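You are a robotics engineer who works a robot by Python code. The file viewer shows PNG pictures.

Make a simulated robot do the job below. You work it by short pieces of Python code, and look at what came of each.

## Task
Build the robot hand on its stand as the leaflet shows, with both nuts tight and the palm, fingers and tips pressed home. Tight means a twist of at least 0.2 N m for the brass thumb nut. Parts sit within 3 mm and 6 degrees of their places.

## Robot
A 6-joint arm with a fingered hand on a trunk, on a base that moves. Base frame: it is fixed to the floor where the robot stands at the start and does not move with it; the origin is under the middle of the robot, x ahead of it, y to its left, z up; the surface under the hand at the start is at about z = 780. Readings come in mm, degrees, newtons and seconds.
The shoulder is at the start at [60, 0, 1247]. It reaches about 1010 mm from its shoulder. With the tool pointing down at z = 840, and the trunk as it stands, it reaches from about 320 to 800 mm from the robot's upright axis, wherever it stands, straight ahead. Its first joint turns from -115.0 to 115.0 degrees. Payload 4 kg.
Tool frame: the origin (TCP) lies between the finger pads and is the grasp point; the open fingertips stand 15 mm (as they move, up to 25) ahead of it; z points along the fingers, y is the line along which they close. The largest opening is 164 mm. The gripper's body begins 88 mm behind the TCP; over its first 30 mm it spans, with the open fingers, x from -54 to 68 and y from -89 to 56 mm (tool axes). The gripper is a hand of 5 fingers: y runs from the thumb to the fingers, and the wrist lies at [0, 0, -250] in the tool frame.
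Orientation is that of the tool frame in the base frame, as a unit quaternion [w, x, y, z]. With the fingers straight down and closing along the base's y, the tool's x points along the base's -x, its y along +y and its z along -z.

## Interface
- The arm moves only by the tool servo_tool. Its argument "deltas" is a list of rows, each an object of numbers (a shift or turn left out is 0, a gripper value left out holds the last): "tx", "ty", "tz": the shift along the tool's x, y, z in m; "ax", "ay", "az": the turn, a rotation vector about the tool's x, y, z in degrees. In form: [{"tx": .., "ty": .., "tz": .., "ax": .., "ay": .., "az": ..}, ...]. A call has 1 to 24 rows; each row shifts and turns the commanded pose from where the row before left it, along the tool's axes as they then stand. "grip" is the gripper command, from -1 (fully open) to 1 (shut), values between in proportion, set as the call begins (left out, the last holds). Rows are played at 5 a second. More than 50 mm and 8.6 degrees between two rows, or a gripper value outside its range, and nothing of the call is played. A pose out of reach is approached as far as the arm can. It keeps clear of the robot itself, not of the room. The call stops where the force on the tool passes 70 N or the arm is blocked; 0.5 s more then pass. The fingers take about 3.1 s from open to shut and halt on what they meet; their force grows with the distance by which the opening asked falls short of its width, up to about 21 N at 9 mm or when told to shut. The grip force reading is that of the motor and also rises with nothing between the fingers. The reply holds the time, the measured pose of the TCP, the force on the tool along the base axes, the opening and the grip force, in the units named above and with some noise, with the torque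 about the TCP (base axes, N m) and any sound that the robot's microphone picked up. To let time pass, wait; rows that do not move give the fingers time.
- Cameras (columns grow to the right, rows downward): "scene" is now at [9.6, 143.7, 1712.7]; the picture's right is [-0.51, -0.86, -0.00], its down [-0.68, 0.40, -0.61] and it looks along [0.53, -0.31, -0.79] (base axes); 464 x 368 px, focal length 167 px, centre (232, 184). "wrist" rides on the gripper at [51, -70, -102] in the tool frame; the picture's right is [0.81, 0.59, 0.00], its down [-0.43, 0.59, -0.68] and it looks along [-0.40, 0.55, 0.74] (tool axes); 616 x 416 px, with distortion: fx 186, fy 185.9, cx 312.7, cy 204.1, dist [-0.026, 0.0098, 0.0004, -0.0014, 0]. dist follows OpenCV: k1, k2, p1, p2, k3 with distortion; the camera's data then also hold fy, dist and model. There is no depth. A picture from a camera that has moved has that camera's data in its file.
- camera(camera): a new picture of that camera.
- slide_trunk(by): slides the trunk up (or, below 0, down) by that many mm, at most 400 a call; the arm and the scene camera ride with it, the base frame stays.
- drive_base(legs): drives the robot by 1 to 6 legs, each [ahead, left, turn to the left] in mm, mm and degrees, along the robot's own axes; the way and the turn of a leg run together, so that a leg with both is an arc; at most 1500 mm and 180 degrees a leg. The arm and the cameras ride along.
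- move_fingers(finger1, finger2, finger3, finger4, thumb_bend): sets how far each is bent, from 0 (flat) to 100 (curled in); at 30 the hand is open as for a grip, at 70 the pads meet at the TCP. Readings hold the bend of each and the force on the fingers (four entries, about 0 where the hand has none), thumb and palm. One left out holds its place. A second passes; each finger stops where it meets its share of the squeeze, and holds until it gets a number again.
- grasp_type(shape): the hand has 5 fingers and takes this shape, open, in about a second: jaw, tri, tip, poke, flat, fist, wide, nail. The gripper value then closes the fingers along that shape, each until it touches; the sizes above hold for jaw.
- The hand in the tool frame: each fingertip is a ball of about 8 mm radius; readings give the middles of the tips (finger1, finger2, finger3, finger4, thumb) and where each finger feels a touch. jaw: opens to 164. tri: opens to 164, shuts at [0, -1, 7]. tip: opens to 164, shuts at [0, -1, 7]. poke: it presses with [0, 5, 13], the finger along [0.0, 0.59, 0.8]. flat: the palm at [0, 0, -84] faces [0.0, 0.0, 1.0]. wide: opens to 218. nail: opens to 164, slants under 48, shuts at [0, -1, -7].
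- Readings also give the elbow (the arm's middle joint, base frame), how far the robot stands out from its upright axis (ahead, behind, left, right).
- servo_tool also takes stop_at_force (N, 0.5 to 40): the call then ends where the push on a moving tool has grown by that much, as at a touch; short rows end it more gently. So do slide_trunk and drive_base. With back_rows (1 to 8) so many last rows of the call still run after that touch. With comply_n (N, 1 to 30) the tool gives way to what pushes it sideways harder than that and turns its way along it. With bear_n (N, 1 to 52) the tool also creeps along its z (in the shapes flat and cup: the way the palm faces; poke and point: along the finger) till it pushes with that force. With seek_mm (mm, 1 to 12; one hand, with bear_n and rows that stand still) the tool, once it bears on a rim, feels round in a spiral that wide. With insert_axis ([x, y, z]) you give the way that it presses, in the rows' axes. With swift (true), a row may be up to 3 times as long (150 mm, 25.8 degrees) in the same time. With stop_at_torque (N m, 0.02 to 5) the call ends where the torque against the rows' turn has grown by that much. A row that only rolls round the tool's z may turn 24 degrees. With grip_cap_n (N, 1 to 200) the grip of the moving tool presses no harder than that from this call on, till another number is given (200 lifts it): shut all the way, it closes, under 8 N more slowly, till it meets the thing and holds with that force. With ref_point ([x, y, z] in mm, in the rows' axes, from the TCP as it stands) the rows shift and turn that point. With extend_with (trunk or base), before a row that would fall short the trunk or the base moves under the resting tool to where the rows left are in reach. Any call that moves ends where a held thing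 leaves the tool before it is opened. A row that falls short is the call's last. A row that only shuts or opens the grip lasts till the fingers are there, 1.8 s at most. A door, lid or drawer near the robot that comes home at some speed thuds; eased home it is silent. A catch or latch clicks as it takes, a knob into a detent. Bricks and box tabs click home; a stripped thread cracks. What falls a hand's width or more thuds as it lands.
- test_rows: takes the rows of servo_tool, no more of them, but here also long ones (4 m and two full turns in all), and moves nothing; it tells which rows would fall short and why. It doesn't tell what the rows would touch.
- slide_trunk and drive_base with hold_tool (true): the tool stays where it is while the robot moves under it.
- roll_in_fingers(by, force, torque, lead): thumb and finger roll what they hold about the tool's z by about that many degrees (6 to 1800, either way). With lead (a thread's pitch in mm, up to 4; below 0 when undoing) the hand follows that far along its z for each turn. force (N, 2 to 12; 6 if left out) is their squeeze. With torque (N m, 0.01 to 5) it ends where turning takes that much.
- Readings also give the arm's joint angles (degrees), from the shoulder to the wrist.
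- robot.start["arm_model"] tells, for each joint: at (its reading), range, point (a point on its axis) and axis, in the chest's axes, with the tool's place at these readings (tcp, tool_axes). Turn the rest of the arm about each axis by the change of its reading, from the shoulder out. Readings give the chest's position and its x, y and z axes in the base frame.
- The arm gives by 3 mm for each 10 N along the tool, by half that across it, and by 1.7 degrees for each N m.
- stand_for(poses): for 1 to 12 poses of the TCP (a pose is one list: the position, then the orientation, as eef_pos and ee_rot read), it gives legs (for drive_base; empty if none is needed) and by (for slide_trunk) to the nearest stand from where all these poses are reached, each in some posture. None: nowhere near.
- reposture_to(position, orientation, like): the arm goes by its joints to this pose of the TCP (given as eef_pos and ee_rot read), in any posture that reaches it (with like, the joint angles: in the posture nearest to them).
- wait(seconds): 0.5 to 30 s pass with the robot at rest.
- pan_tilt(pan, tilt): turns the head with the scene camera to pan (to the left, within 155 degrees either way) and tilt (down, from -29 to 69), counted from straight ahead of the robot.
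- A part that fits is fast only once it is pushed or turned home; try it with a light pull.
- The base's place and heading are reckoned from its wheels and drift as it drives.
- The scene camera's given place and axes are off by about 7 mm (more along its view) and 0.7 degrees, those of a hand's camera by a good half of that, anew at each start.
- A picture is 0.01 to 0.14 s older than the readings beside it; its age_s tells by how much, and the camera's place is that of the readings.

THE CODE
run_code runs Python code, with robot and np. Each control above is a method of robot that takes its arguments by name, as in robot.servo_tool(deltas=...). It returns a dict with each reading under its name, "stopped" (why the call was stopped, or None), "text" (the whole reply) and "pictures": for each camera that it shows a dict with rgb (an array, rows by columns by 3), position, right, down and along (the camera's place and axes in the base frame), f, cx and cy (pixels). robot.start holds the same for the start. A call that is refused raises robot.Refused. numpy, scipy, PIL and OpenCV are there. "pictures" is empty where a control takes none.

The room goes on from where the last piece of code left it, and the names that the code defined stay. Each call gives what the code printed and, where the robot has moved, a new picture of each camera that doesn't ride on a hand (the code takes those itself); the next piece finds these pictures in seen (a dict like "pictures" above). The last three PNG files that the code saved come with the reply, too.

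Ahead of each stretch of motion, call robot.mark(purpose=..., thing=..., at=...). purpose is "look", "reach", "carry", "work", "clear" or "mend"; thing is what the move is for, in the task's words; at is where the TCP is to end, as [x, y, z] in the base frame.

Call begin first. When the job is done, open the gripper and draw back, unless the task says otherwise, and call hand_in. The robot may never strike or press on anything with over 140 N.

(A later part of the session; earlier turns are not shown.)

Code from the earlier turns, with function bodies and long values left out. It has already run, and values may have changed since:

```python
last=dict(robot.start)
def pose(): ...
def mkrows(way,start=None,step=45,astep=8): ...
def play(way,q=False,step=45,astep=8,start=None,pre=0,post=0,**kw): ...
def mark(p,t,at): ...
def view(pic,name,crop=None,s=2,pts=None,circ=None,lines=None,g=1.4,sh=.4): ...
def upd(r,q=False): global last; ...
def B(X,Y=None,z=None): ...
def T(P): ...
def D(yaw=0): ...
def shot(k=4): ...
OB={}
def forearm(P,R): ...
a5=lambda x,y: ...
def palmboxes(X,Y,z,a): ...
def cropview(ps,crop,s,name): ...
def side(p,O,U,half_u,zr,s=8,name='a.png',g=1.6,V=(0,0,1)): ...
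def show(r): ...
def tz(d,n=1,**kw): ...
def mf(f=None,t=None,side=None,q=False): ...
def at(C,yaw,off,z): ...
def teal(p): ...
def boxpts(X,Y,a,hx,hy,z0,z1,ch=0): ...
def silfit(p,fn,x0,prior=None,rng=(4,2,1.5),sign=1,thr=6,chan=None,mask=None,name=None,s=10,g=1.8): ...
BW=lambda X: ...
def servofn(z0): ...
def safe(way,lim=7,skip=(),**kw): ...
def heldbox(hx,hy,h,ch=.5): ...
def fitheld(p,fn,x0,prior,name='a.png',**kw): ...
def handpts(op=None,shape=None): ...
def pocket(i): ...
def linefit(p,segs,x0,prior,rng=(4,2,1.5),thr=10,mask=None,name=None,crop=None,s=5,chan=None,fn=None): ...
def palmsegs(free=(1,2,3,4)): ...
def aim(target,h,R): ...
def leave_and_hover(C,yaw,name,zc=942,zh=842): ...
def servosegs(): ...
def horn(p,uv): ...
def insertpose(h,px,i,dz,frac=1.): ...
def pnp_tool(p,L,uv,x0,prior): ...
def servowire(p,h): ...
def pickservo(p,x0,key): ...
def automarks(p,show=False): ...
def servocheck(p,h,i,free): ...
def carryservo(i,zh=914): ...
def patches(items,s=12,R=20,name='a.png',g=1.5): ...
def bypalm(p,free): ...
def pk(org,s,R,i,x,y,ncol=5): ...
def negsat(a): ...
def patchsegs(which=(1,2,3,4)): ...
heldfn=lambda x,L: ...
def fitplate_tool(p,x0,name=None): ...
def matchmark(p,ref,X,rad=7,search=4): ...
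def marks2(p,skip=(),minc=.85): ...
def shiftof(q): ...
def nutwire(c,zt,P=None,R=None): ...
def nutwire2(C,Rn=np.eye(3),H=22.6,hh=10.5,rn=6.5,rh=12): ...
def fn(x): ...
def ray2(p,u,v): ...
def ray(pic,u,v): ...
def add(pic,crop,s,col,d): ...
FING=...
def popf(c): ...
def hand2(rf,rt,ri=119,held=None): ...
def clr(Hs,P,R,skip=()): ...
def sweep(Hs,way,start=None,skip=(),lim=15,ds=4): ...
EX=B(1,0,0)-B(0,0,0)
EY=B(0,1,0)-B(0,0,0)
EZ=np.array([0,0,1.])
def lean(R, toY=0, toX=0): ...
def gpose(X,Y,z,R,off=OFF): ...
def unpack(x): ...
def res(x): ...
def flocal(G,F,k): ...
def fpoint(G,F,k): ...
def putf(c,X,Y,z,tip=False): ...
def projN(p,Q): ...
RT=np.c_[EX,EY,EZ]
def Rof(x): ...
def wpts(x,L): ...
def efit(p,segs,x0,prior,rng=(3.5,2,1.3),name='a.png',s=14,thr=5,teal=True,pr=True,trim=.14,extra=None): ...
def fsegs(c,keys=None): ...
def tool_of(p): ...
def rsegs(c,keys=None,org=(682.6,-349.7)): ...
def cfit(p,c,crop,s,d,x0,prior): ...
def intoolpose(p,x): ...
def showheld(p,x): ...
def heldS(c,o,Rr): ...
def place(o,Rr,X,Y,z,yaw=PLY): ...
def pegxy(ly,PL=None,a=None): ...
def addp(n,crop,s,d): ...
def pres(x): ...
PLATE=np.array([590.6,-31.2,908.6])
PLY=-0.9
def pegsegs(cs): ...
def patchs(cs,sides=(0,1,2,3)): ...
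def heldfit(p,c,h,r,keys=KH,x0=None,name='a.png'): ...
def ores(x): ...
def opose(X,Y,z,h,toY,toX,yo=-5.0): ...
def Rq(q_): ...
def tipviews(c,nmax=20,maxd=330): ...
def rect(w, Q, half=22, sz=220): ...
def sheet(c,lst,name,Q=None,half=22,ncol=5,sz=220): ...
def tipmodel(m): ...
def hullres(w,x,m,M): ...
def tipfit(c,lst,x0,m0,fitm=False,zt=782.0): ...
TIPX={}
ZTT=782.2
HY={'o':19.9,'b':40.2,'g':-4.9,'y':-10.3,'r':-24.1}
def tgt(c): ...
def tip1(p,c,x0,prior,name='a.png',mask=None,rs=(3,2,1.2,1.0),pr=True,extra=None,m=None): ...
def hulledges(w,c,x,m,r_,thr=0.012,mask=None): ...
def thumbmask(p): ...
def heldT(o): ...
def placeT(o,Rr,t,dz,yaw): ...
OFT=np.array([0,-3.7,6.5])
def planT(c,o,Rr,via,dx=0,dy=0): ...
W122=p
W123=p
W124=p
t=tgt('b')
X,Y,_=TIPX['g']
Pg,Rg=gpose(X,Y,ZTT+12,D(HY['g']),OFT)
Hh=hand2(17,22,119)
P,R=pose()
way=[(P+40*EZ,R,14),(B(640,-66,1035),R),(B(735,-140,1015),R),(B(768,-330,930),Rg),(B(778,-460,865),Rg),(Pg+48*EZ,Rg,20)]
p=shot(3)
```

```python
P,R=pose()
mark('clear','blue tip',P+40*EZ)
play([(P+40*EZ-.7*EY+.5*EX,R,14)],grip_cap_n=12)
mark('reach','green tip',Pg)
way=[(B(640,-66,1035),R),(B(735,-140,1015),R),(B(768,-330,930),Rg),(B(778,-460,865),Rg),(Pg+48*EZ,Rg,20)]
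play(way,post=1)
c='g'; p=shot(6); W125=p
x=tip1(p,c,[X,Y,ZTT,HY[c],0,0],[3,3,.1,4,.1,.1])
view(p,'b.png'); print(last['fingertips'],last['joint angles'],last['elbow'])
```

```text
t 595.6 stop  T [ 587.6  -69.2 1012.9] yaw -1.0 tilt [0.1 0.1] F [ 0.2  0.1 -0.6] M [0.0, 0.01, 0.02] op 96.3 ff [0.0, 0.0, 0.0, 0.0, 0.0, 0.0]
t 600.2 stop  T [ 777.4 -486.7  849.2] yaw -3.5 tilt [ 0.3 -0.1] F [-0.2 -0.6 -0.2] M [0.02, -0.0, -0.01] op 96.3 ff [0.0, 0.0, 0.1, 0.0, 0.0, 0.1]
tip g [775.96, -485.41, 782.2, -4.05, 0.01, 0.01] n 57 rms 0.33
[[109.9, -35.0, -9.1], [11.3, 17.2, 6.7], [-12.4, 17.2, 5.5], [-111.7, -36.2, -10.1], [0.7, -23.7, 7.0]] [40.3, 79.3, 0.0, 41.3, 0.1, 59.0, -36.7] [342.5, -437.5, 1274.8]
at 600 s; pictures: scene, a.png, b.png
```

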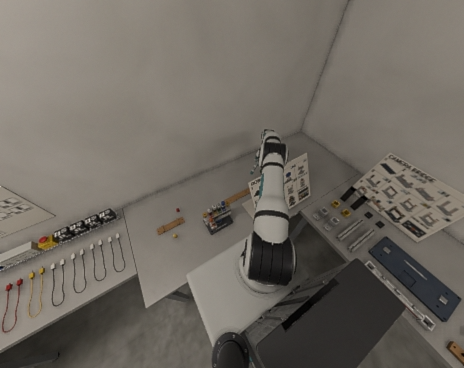

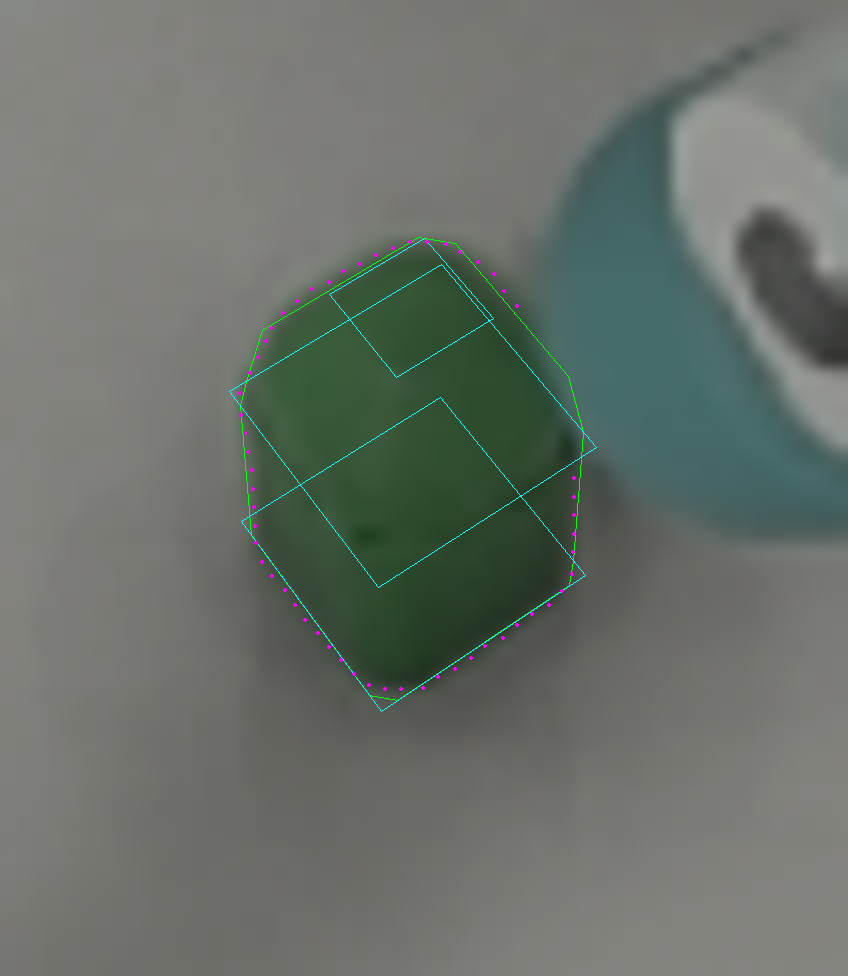

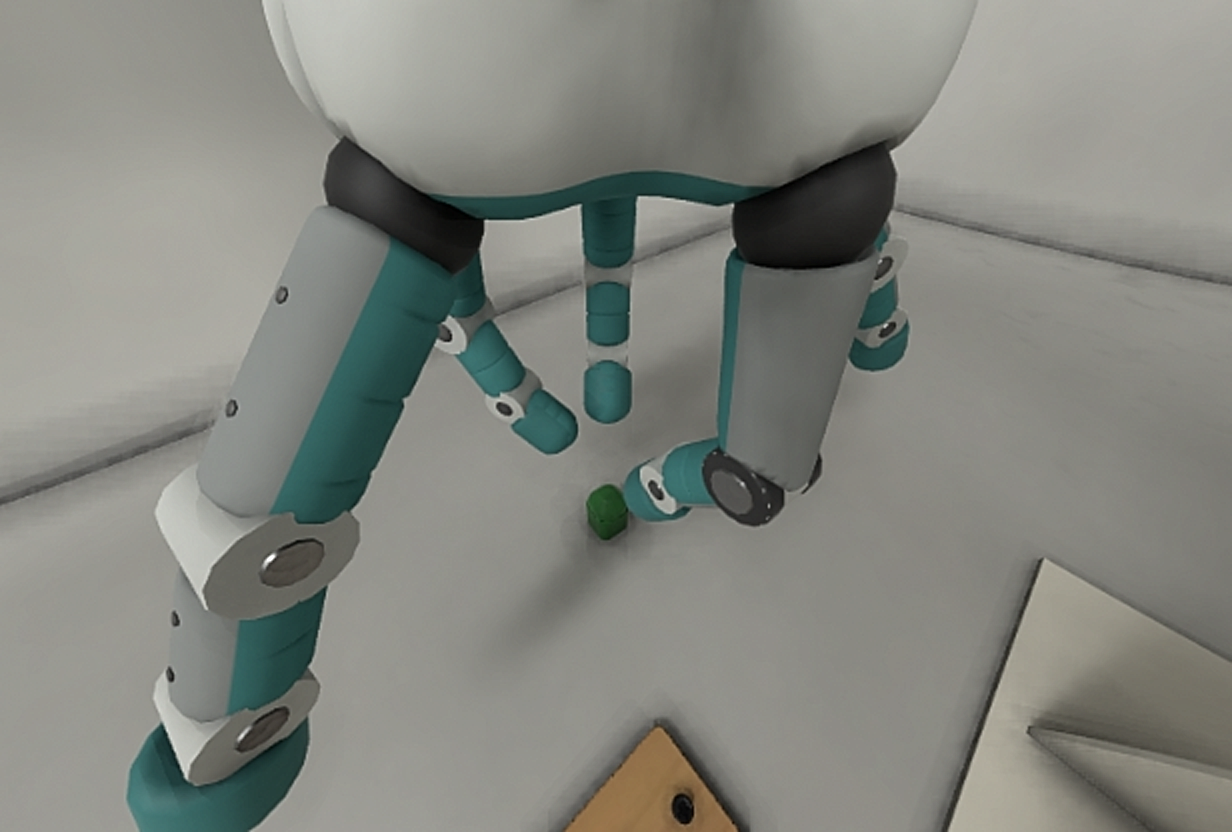

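```python
Pg,Rg=gpose(x[0],x[1],ZTT+12,D(x[3]),OFT); print(T(Pg),forearm(Pg,Rg))
r=play([(Pg+24*EZ,Rg,12),(Pg,Rg,6)],stop_at_force=3,post=1)
p=shot(6); W126=p
x=tip1(p,c,[x[0],x[1],ZTT,x[3],0,0],[3,3,.3,4,.1,.1],mask=thumbmask(p))
o,_=showheld(p,x); view(p,'b.png',crop=(500,380,760,580),s=6)
```

```text
[ 779.6 -485.7  800.7] (32, [40.0, 88.0, 0.0, 32.0, 0.0, 60.0, -36.0], 0.0)
t 602.5 stop  T [ 780.2 -485.8  800.4] yaw -4.2 tilt [-0.4  0.3] F [ 0.   0.1 -0.5] M [-0.0, -0.01, 0.05] op 96.3 ff [0.0, 0.0, 0.0, 0.0, 0.0, 0.0]
tip g [776.21, -485.45, 782.07, -4.8, -0.01, 0.0] n 68 rms 0.44
held: origin in tool [-0.  -3.9 18.4] yaw,pitch(+back),roll [-0.6 -0.4 -0.2]
at 603 s; pictures: scene, a.png, b.png
```

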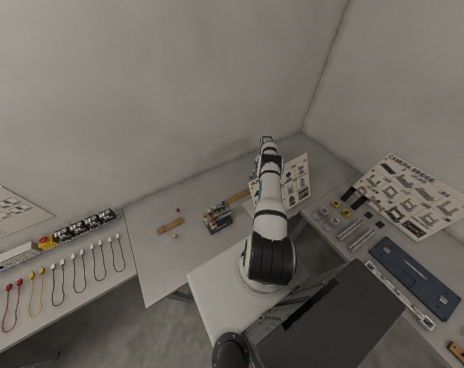

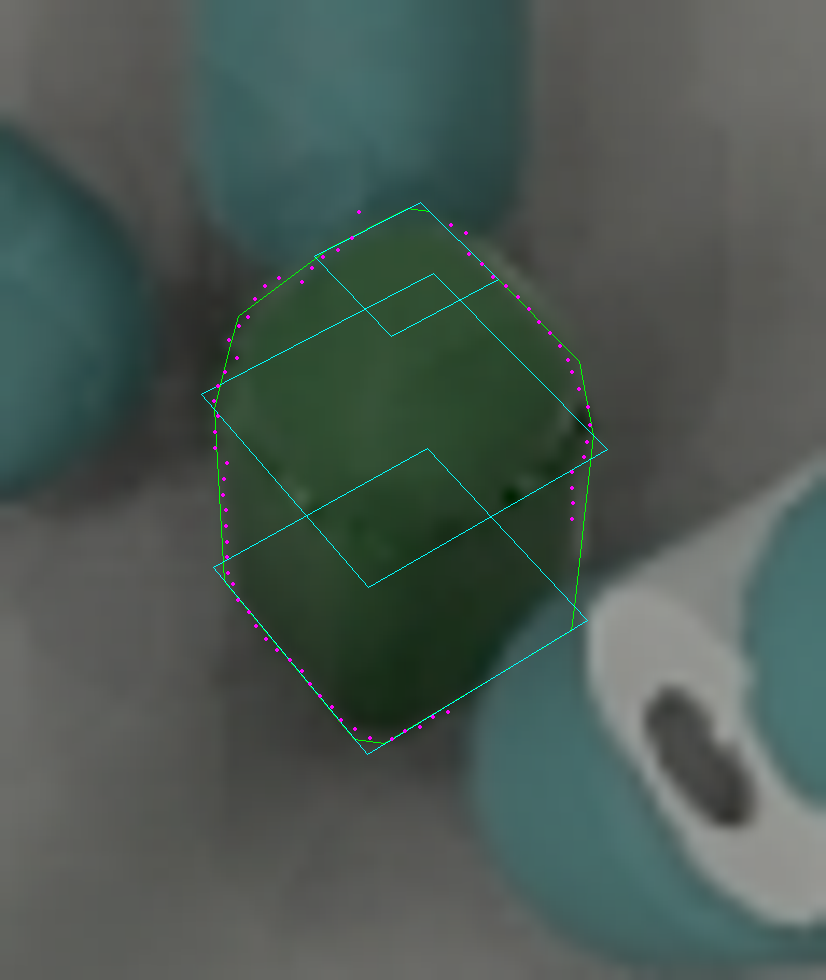

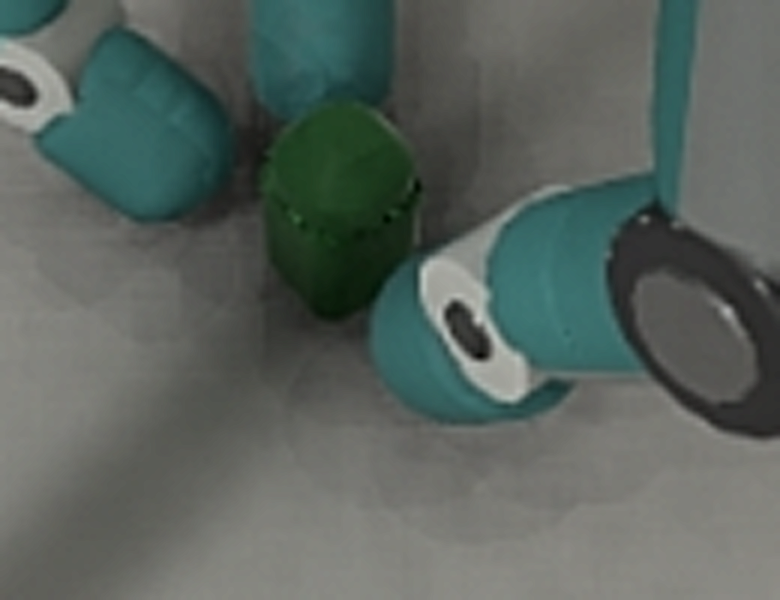

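```python
r=upd(robot.servo_tool(deltas=[{'tx':0.}]*5,grip=1,grip_cap_n=12)); print(last['fingertips'],last.get('touch'))
p=shot(6); W127=p
x=tip1(p,c,[x[0],x[1],ZTT,x[3],0,0],[3,3,.5,4,2,2],mask=thumbmask(p))
o,Rr=showheld(p,x); OB.pop('T'+c,None)
RrU=D(0).T@RT
way,Ph,Rh=planT(c,o,RrU,[(776,-440,880,-4),(765,-320,940,-3),(730,-130,1020,-1),(650,-50,1046,-1)],0,0)
print(len(mkrows(way)))
```

```text
t 604.0 stop  T [ 780.2 -485.8  800.6] yaw -4.2 tilt [-0.3  0.2] F [0.  0.  0.1] M [-0.02, -0.02, -0.02] op 14.0 ff [0.1, 6.5, 7.1, 0.1, 12.4, 0.1]
[[105.0, -34.0, -3.7], [6.8, 12.4, 6.1], [-6.9, 11.7, 6.1], [-104.0, -34.5, -3.0], [0.1, -15.7, 7.0]] [None, [6.9, 5.9, 5.3], [-6.7, 6.3, 6.8], None, [0.4, -10.8, 8.1]]
tip g [776.38, -485.59, 782.21, -3.14, -1.21, -1.15] n 41 rms 0.26
held: origin in tool [-0.1 -3.7 18.4] yaw,pitch(+back),roll [ 1.1 -1.5 -1.3]
[ 586.1  -43.6 1005.6] {'Fg/held': 3.5, 'Fb/f3': 10.0, 'Fb/held': 10.5, 'Fg/th': 11.5, 'Fg/f3': 11.7, 'Fy/f2': 11.8, 'Fg/f2': 11.8, 'Fy/held': 12.8, 'Fb/th': 15.0, 'Fy/th': 17.3, 'Fb/f2': 20.6}
[(58, 0.0), (110, 0.0), (157, 0.0), (211, 0.0), (237, 0.0), (234, 0.0), (212, 0.0), (201, 0.0)]
23
at 604 s; pictures: scene, a.png
```

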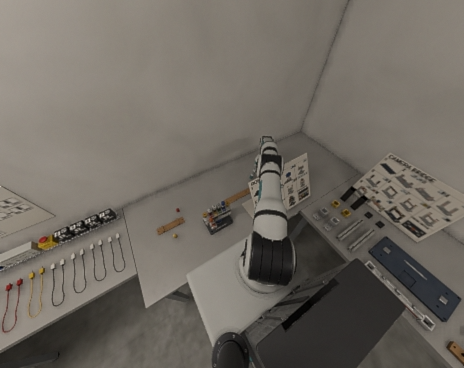

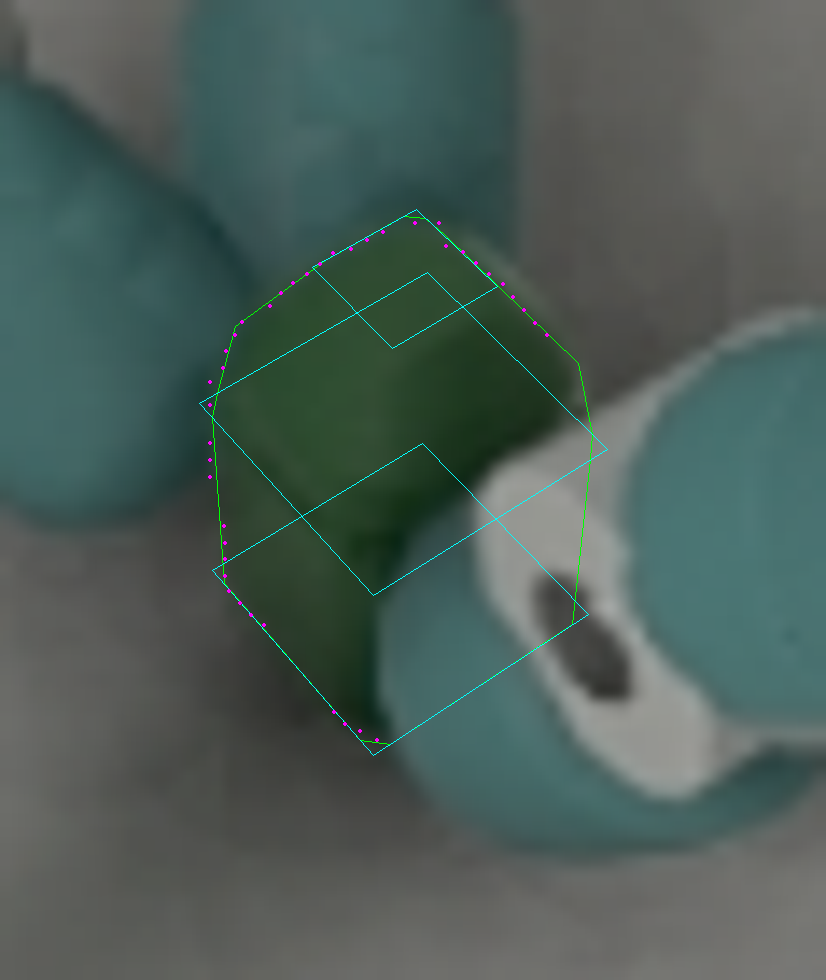

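```python
mark('carry','green tip',Ph-15.5*EZ)
play(way,post=1)
p=shot(6); W128=p
def meas(p,c,others=()):
    P,R=pose(); oo=T(P+R@o)
    x1=efit(p,patchs('r')+patchs('y')+patchs('g')+patchs('b'),[*PLATE,PLY,0,0],[2,2,.3,.3,.1,.1],rng=(2.5,1.5,1.2),name=None)
    t=tgt(c); print('by plate',(t+[x1[0]-PLATE[0],x1[1]-PLATE[1],0]).round(2))
    for cc,ks in others:
        t=tgt(cc)
        xx=efit(p,fsegs(cc,ks),[t[0]+8+x1[0]-PLATE[0],t[1]-.1+x1[1]-PLATE[1],PLATE[2],PLY,0,0],[1,1,.1,1,.3,.3],rng=(1.5,1.2),name='f'+cc+'.png')
        print(cc,'top',T(wpts(xx,[(-8,0,FING[cc]['ht'])])[0]).round(2),'nominal',t.round(2))
    xh=tip1(p,c,[*oo,-.9,0,0],[1,1,.5,3,2,2],mask=thumbmask(p),name='c.png'); print('by o',oo)
    return xh
xh=meas(p,'g',[('g',['w0-+ w0--','w0++ w1++','w0-+ w1-+','k0-+ k0--','b0-+ b0--','w1-+ w1++'])])
view(p,'a.png',crop=(500,380,760,580),s=8); print(last['fingertips'])
```

```text
t 609.5 stop  T [ 587.8  -42.7 1005.2] yaw -1.1 tilt [ 0.1 -0.1] F [-0.1 -0.9 -0.3] M [0.01, 0.04, 0.02] op 14.5 ff [0.0, 7.4, 6.9, 0.1, 14.4, 0.0]
fit [591.31, -31.03, 908.67, -0.97, -0.0, 0.0] n 106 rms 0.18
by plate [583.1 -43.5 971.7]
fit [590.79, -43.35, 908.6, -0.96, 0.02, 0.04] n 41 rms 0.34
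g top [582.8 -43.2 971.7] nominal [582.4 -43.6 971.7]
tip g [583.5, -42.63, 986.66, -1.61, 1.1, -1.3] n 55 rms 0.4
by o [584.1 -42.8 986.8]
[[89.1, -29.1, 5.1], [8.1, 11.7, 6.1], [-9.1, 10.2, 5.5], [-89.2, -29.2, 5.7], [0.5, -16.5, 6.6]]
at 610 s; pictures: scene, fg.png, c.png, a.png
```

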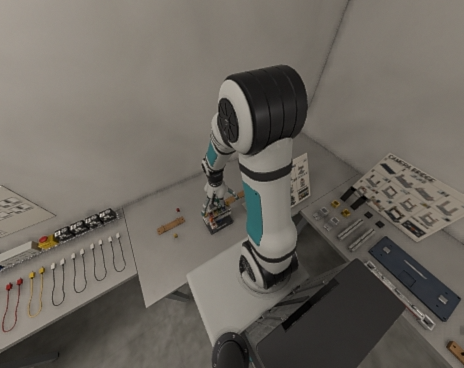

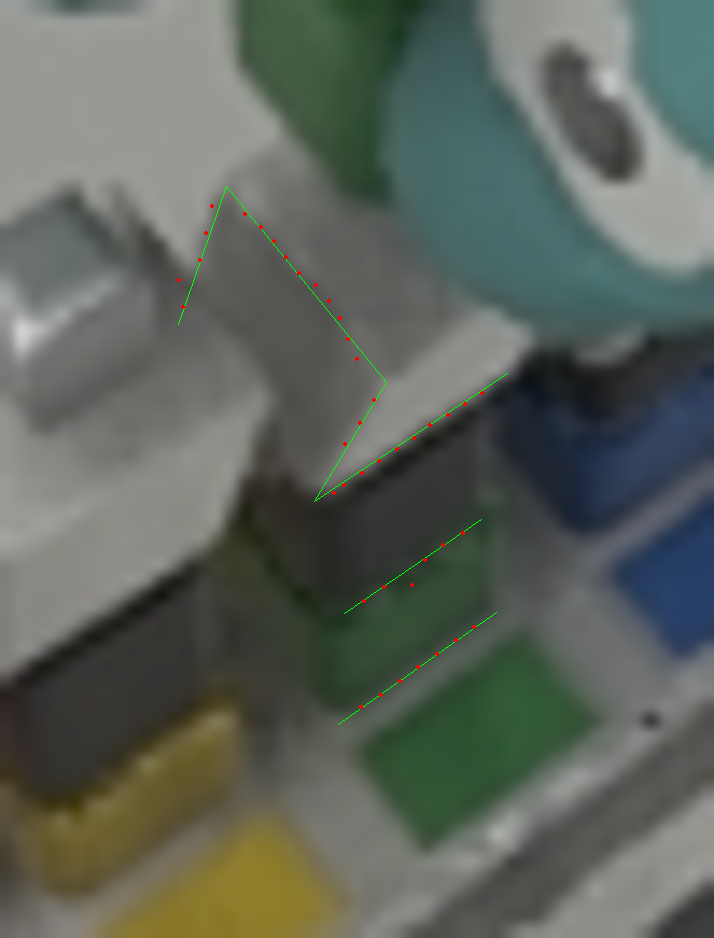

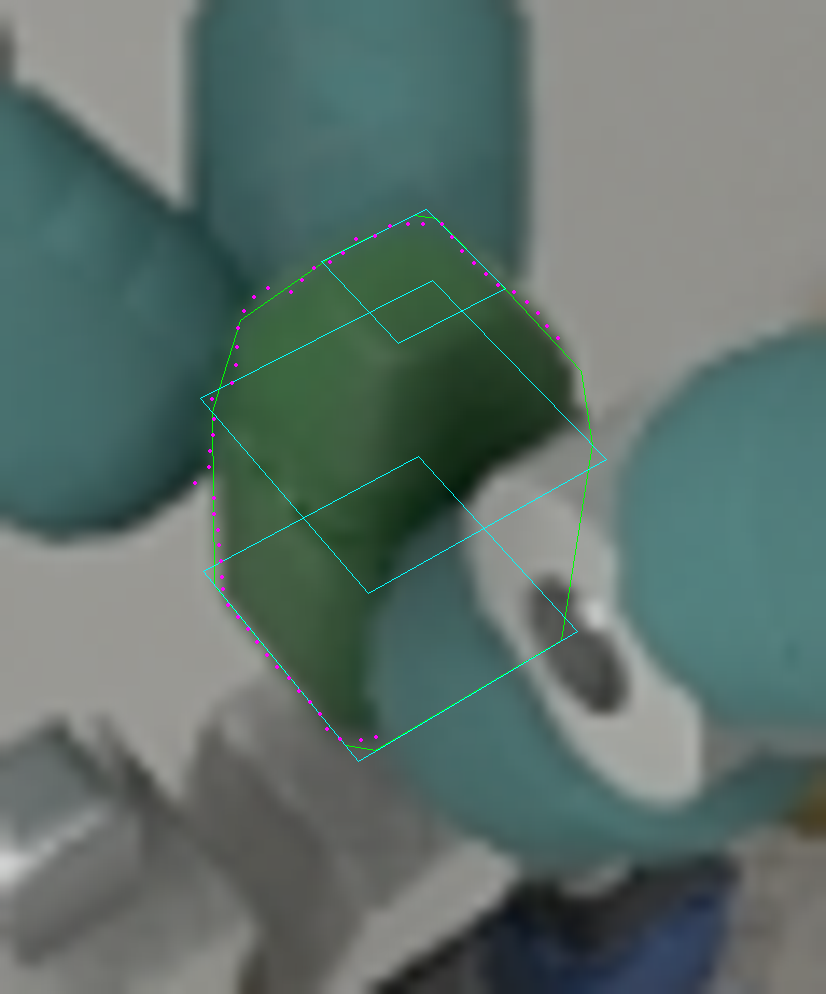

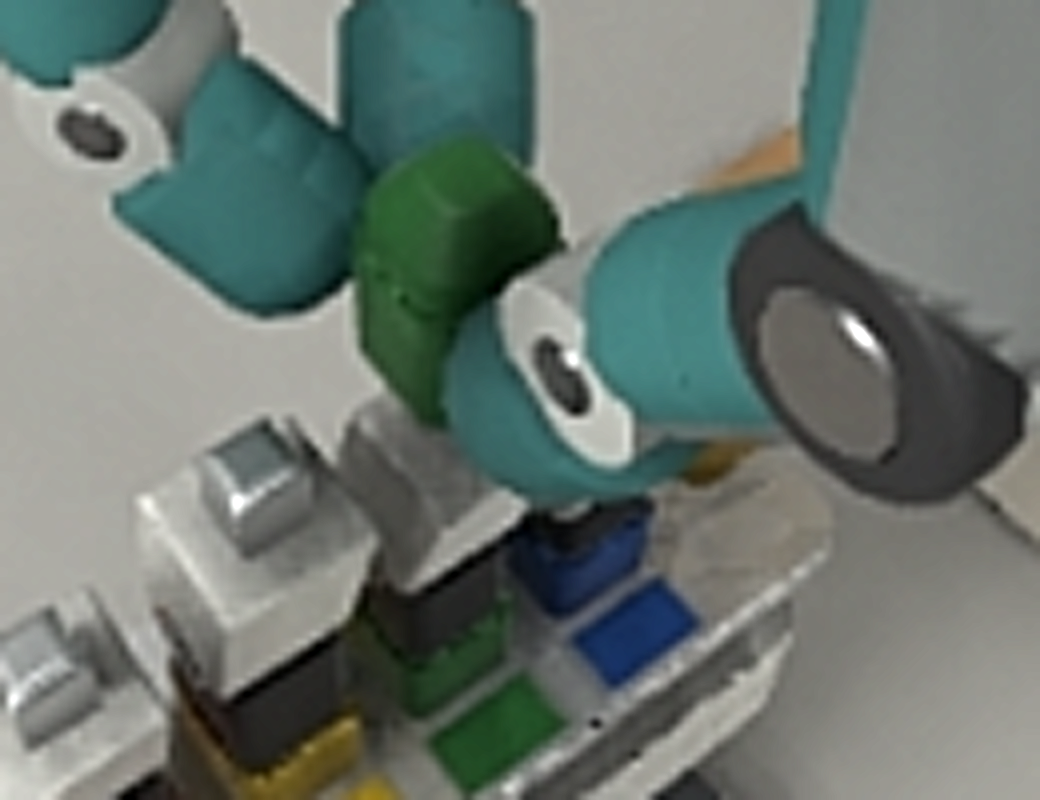

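```python
P,R=pose(); P0=P.copy(); d=-.9*EX-.5*EY
mark('work','green tip',P+d-15*EZ)
r=play([(P+d-3*EZ,R,3.3),(P+d-16*EZ,R,2)],stop_at_force=5,post=1)
print(T(pose()[0])-T(P0))
p=shot(6); W129=p
xh=meas(p,'g',[('g',['w0-+ w0--','w0++ w1++','w0-+ w1-+','k0-+ k0--','b0-+ b0--'])])
view(p,'a.png',crop=(500,380,760,580),s=8); print(last['fingertips'])
```

```text
t 611.0 stop stopped in row 5: the force on the tool changed by as much as was aske T [586.3 -43.8 997.4] yaw -1.1 tilt [-0.1 -0.1] F [-0.6  1.  -1. ] M [0.02, 0.01, 0.04] op 14.1 ff [0.0, 7.0, 6.6, 0.0, 14.7, 0.1]
[-1.5 -1.1 -7.8]
fit [591.07, -32.02, 908.6, -0.97, -0.0, 0.0] n 110 rms 0.16
by plate [582.9 -44.5 971.7]
fit [590.59, -43.87, 908.6, -1.05, -0.03, -0.02] n 32 rms 0.28
g top [582.6 -43.7 971.7] nominal [582.4 -43.6 971.7]
tip g [582.07, -43.56, 978.86, -1.83, 1.33, -1.19] n 55 rms 0.33
by o [582.6 -43.9 979. ]
[[89.1, -29.1, 5.1], [8.1, 11.7, 6.1], [-7.6, 11.3, 6.1], [-89.2, -29.2, 5.7], [0.5, -16.5, 6.6]]
at 611 s; pictures: scene, fg.png, c.png, a.png
```

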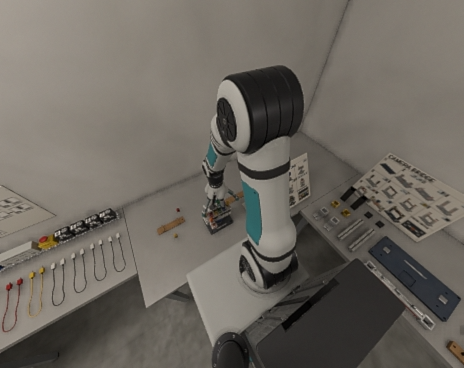

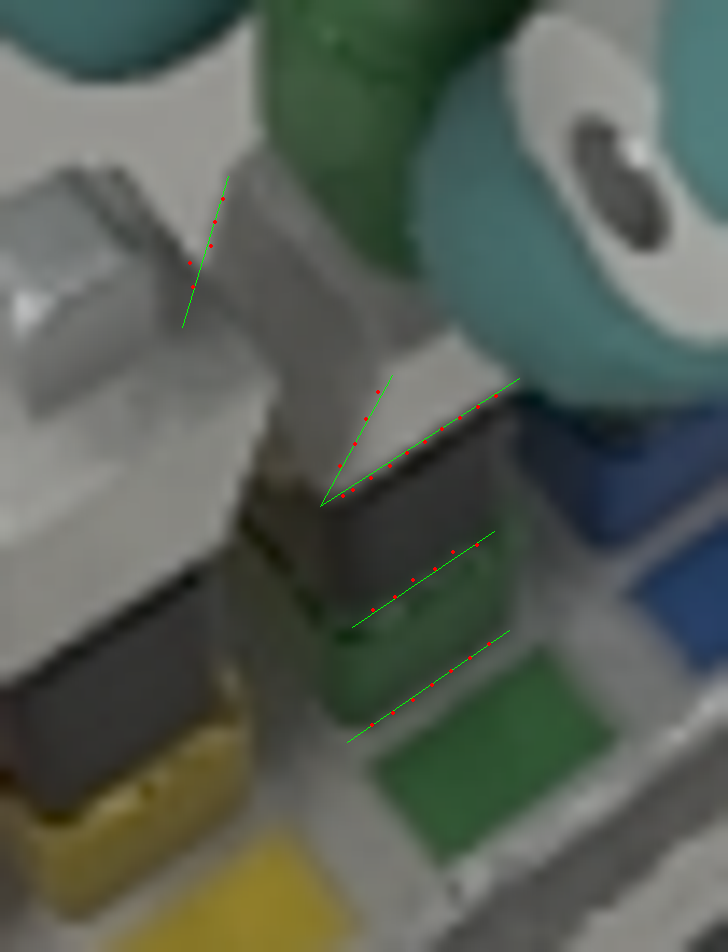

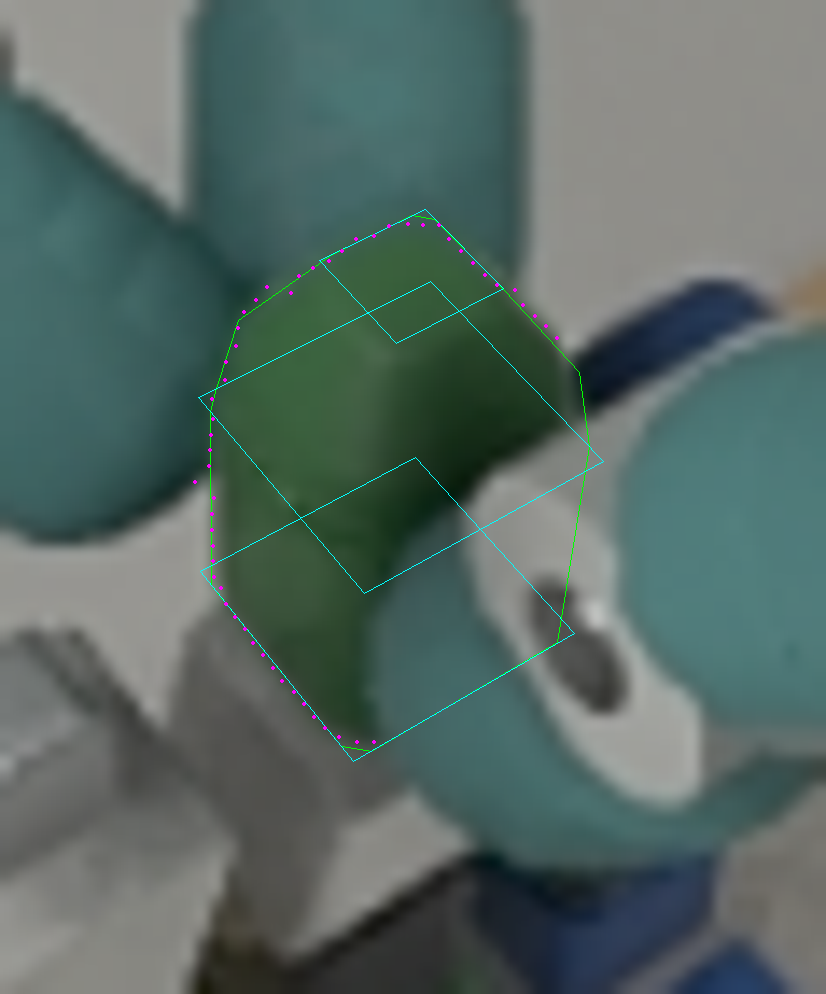

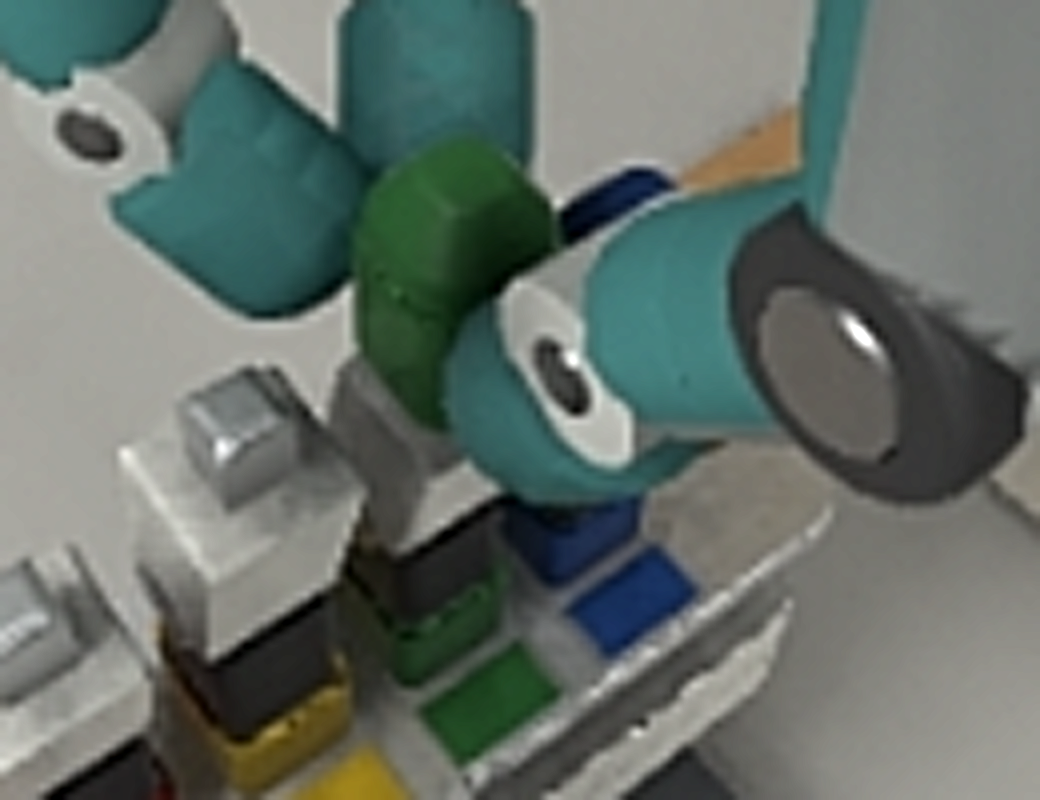

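```python
P,R=pose(); P0=P.copy()
r=play([(P+.2*EY-1.5*EZ,R,1.6),(P+.2*EY-12.3*EZ,R,1.55)],pre=2,stop_at_force=18,grip=1,grip_cap_n=20,post=1)
print([l for l in r['text'].split('\n') if 'heard' in l or 'stopped' in l or 'fingertips' in l or 'touch' in l]); print(T(pose()[0])-T(P0))
p=shot(6); W130=p; view(p,'a.png',crop=(500,380,760,580),s=8)
P,R=pose(); oo=T(P+R@o); print(oo)
xh=tip1(p,c,[*oo,-.9,0,0],[1,1,2,3,2,2],mask=thumbmask(p),name=None)
```

```text
t 613.4 stop  T [585.2 -41.9 991.8] yaw -1.1 tilt [ 0.1 -0.2] F [-2.  -1.   8.9] M [-0.03, 0.05, 0.01] op 14.3 ff [0.0, 12.1, 12.7, 0.1, 25.6, 0.0]
  >> ['heard: snap']
['fingertips: [[89.1, -29.1, 5.1], [8.2, 10.2, 6.3], [-6.9, 9.1, 6.1], [-89.2, -29.2, 5.7], [0.0, -15.6, 6.3]]', 'touch: [-, [7.4, 4.2, 5.8], [-6.8, 5.6, 6.6], -, [0.2, -12.2, 5.8]]', 'heard: snap']
[-1.1  1.9 -5.6]
[581.5 -42.  973.4]
tip g [581.42, -42.03, 973.58, -0.84, 1.03, -0.26] n 53 rms 0.36
at 613 s; pictures: scene, a.png
```

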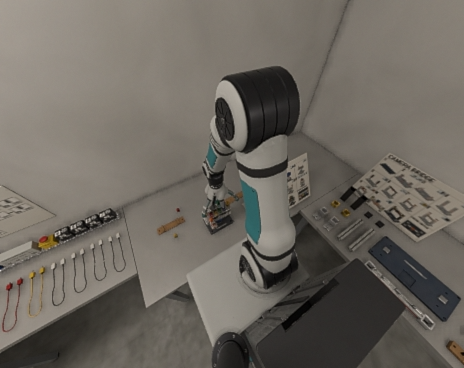

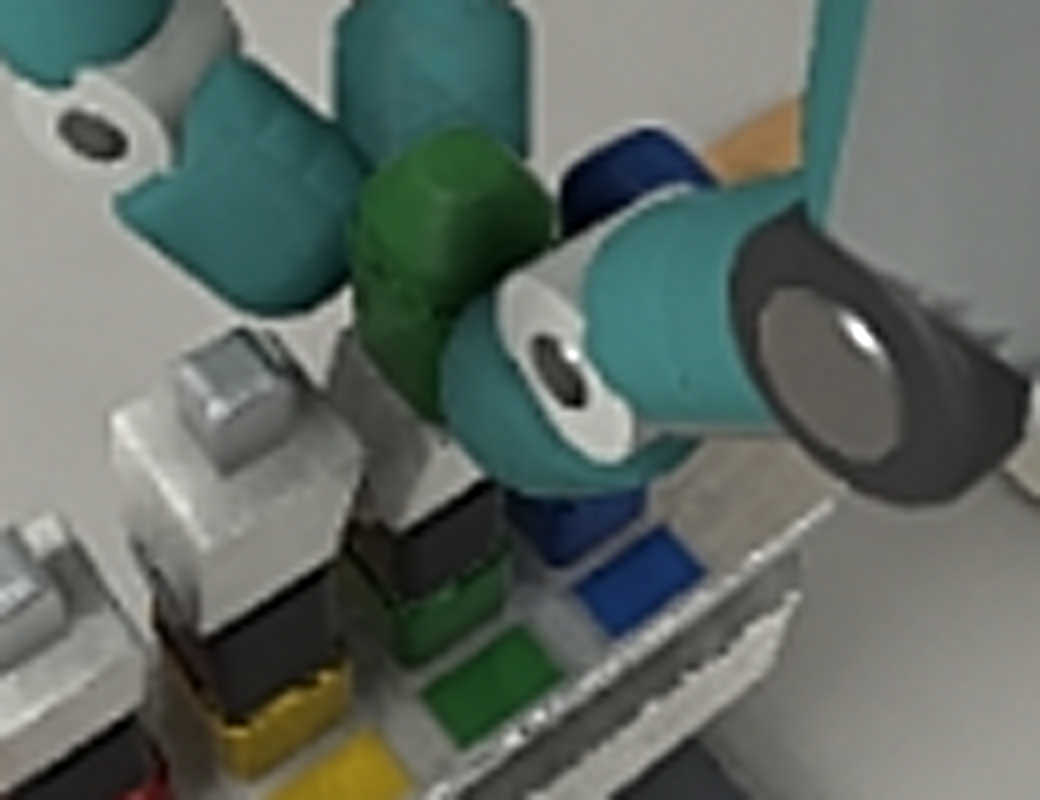

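```python
def relz(p,c):
    x1=efit(p,patchs('r')+patchs('y')+patchs('g')+patchs('b'),[*PLATE,PLY,0,0],[3,3,3,.3,.1,.1],rng=(3.5,2.5,1.5,1.2),name=None)
    return x1
for q_ in (W128,W129,W130): relz(q_,'g')
for q_ in (W122,W123,W124): relz(q_,'b')
view(p,'a.png',crop=(560,420,660,520),s=20)
```

```text
fit [591.08, -30.88, 909.46, -0.97, -0.0, 0.0] n 106 rms 0.18
fit [591.07, -32.05, 908.57, -0.97, -0.0, 0.0] n 110 rms 0.15
fit [590.01, -30.35, 908.97, -0.96, -0.0, -0.0] n 113 rms 0.19
fit [591.52, -31.02, 909.24, -0.98, 0.0, -0.0] n 125 rms 0.23
fit [590.04, -30.62, 910.28, -0.94, -0.0, -0.0] n 128 rms 0.22
fit [590.86, -31.15, 909.06, -0.96, -0.0, -0.0] n 131 rms 0.23
at 613 s; pictures: a.png
```

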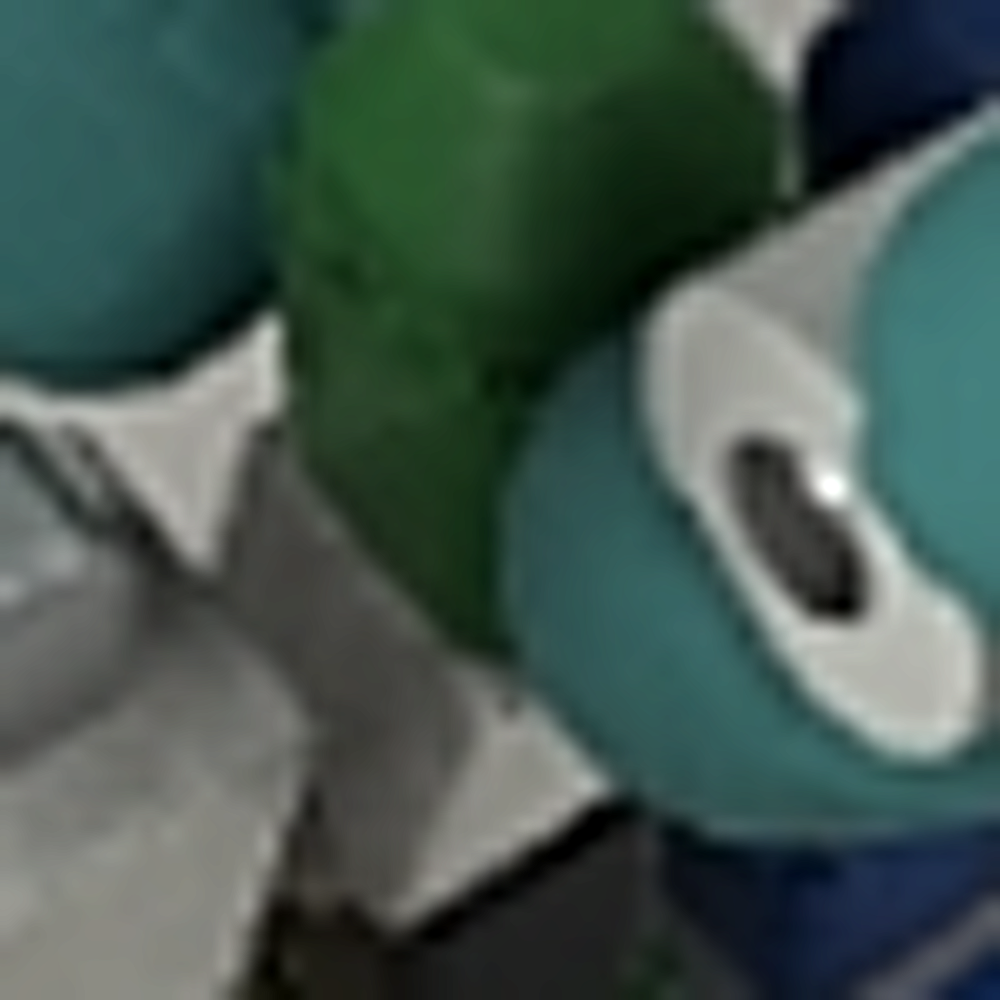

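```python
P,R=pose(); P0=P.copy()
r=play([(P-3.6*EZ,R,1.3)],stop_at_force=11,post=1)
print([l for l in r['text'].split('\n') if 'heard' in l or 'stopped' in l]); print(T(pose()[0])-T(P0))
p=shot(6); W131=p
P,R=pose(); oo=T(P+R@o); print(oo)
xh=tip1(p,c,[*oo,-.9,0,0],[1,1,2,3,2,2],mask=thumbmask(p),name=None); x1=relz(p,c); print('height',xh[2]-x1[2],FING[c]['ht'])
view(p,'a.png',crop=(560,420,660,520),s=20)
```

```text
t 614.4 stop  T [585.9 -43.3 990.2] yaw -1.1 tilt [ 0.1 -0.2] F [-0.7  1.8 16.2] M [-0.01, 0.09, 0.02] op 15.2 ff [0.0, 13.6, 14.4, 0.1, 28.3, 0.2]
[]
[ 0.6 -1.4 -1.6]
[582.2 -43.4 971.8]
tip g [582.09, -43.27, 972.66, -0.98, 2.02, -0.18] n 54 rms 0.43
fit [590.59, -31.43, 908.33, -0.94, -0.0, -0.0] n 114 rms 0.19
height 64.32949895463798 63.09490075820973
at 614 s; pictures: scene, a.png
```

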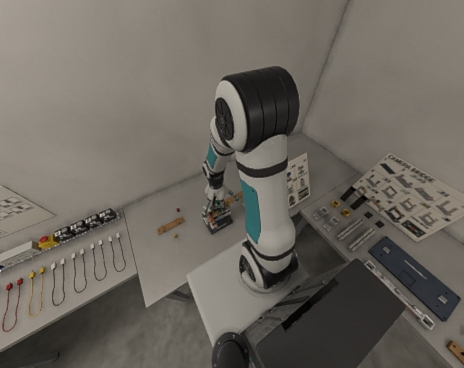

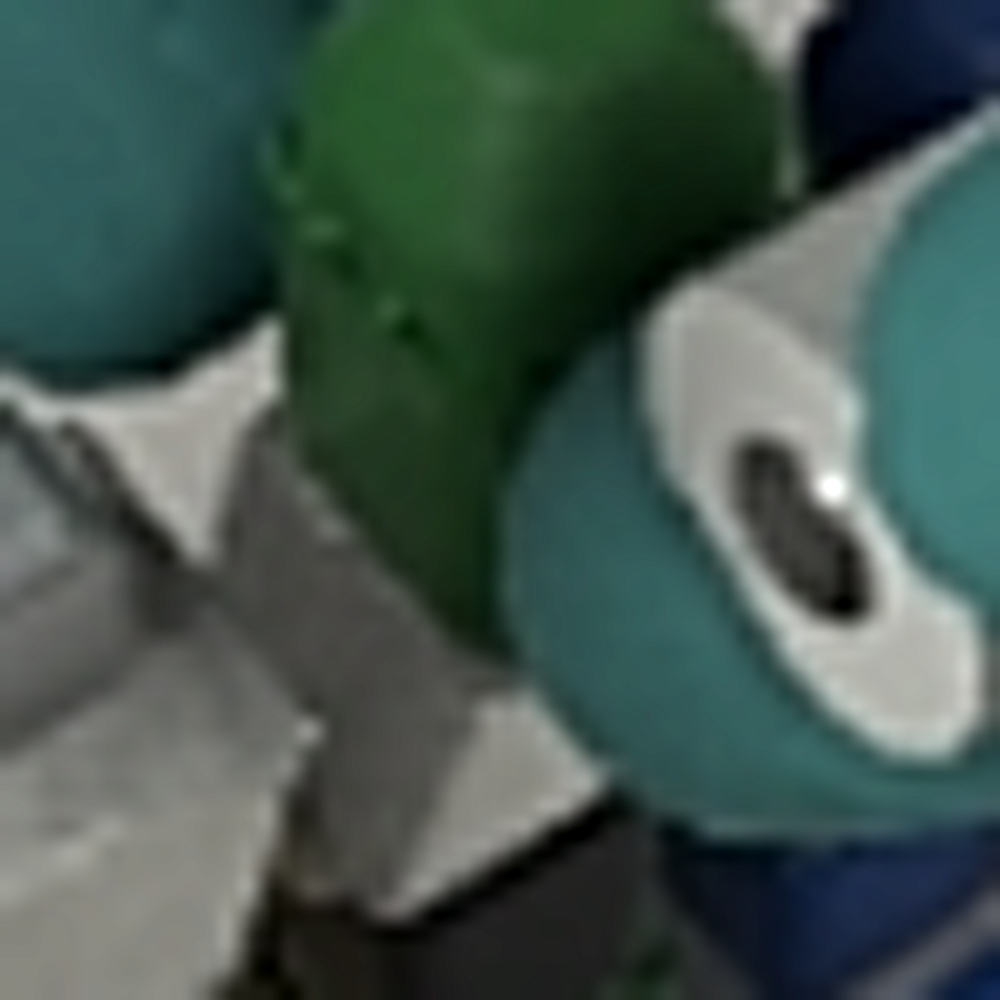

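```python
P,R=pose()
t=tgt('g'); OB['Fgp']=(t[0],t[1],t[2],t[2]+29,7.8,7.8,0)
mark('clear','green tip',P+40*EZ)
play([(P+6*EZ,R,6.5)],post=1)
mf(64.9,62.0,side=0)
P,R=pose(); c='y'
X,Y,_=TIPX[c]; Pg,Rg=gpose(X,Y,ZTT+12,D(HY[c]),OFT)
way=[(P+36*EZ,R,13),(B(592,10,1036),R),(B(612,130,1010),D(-6)),(B(632,210,930),Rg),(Pg+48*EZ,Rg,30)]
print(sweep(Hh,way,lim=30),len(mkrows(way)))
print(sweep(Hh,[(Pg,Rg)],start=(Pg+48*EZ,Rg),lim=30))
print(robot.test_rows(deltas=mkrows(way+[(Pg,Rg)]))['text'])
p=shot(3); view(p,'a.png',crop=(500,380,760,580),s=6)
```

```text
t 614.9 stop  T [585.5 -42.4 991.6] yaw -1.1 tilt [ 0.1 -0.2] F [-0.6 -1.3  4. ] M [-0.04, 0.02, 0.0] op 14.9 ff [0.1, 12.3, 12.5, 0.0, 25.0, 0.0]
t 616.0 stop  T [585.5 -42.2 990.2] yaw -1.1 tilt [ 0.1 -0.1] F [ 0.3  0.3 -0.6] M [-0.0, -0.04, -0.01] op 97.3 ff [0.1, 0.1, 0.1, 0.1, 0.0, 0.0]
   bend [8.0, 64.0, 64.0, 7.0, 62.0] tips [[13.1, 16.8, 5.7], [-12.7, 16.5, 6.8], [-0.3, -24.2, 5.3]] touch []
{'Fg/f3': 0.2, 'Fg/f2': 1.1, 'Fy/f2': 1.3, 'Fg/th': 2.4, 'Fb/f3': 3.9, 'Fy/th': 10.4, 'Fb/th': 13.2, 'Fy/f3': 17.9, 'Fb/f2': 21.3, 'Ty/f2': 24.5, 'Ty/f3': 24.5, 'Ty/th': 24.8, 'Fr/f2': 25.8, 'Fg/f4': 26.9} 14
{'Ty/f2': 1.2, 'Ty/f3': 1.2, 'Ty/th': 1.8, 'rest/f2': 25.2}
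every row is in reach
fingertips at the last pose, as now bent (base frame): [[702.0, 41.0, 809.0], [688.0, -71.0, 793.0], [673.0, -90.0, 792.0], [574.0, -141.0, 809.0], [648.0, -57.0, 793.0]]
at 616 s; pictures: scene, a.png
```

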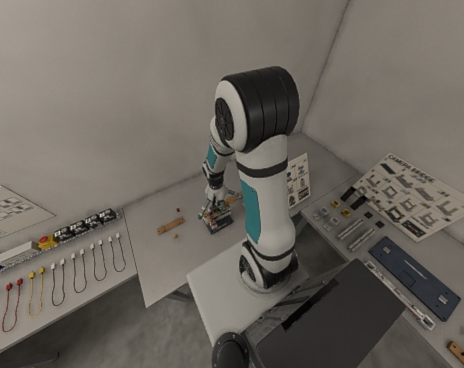

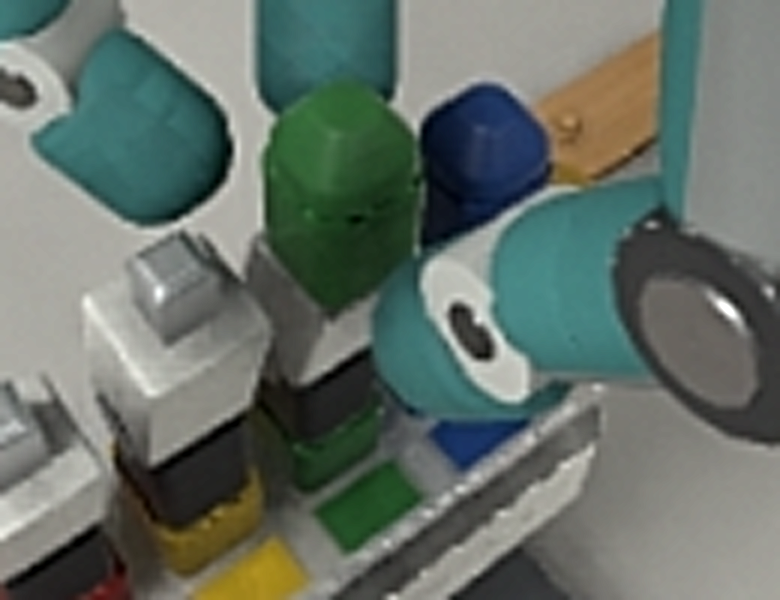

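```python
P,R=pose()
play([(P+36*EZ+.5*EX,R,13)],grip_cap_n=12)
mark('reach','yellow tip',Pg)
play(way[1:],post=1)
p=shot(6); W132=p
x=tip1(p,c,[X,Y,ZTT,HY[c],0,0],[3,3,.1,4,.1,.1])
view(p,'b.png'); print(last['fingertips'])
```

```text
t 617.2 stop  T [ 586.8  -41.  1026.1] yaw -1.1 tilt [ 0.1 -0.1] F [0.2 0.3 0.2] M [-0.01, -0.02, 0.02] op 97.9 ff [0.0, 0.0, 0.1, 0.1, 0.0, 0.1]
t 619.9 stop  T [634.1 217.1 847.3] yaw -10.1 tilt [ 0.  -0.3] F [-1.2 -0.  -0.1] M [-0.0, -0.02, 0.03] op 97.9 ff [0.1, 0.1, 0.1, 0.0, 0.1, 0.0]
tip y [630.57, 219.12, 782.2, -10.62, -0.0, 0.01] n 57 rms 0.27
[[111.2, -35.3, -9.7], [13.1, 16.8, 5.7], [-12.7, 16.5, 6.8], [-109.5, -36.7, -10.2], [-0.3, -24.2, 5.3]]
at 620 s; pictures: scene, a.png, b.png
```

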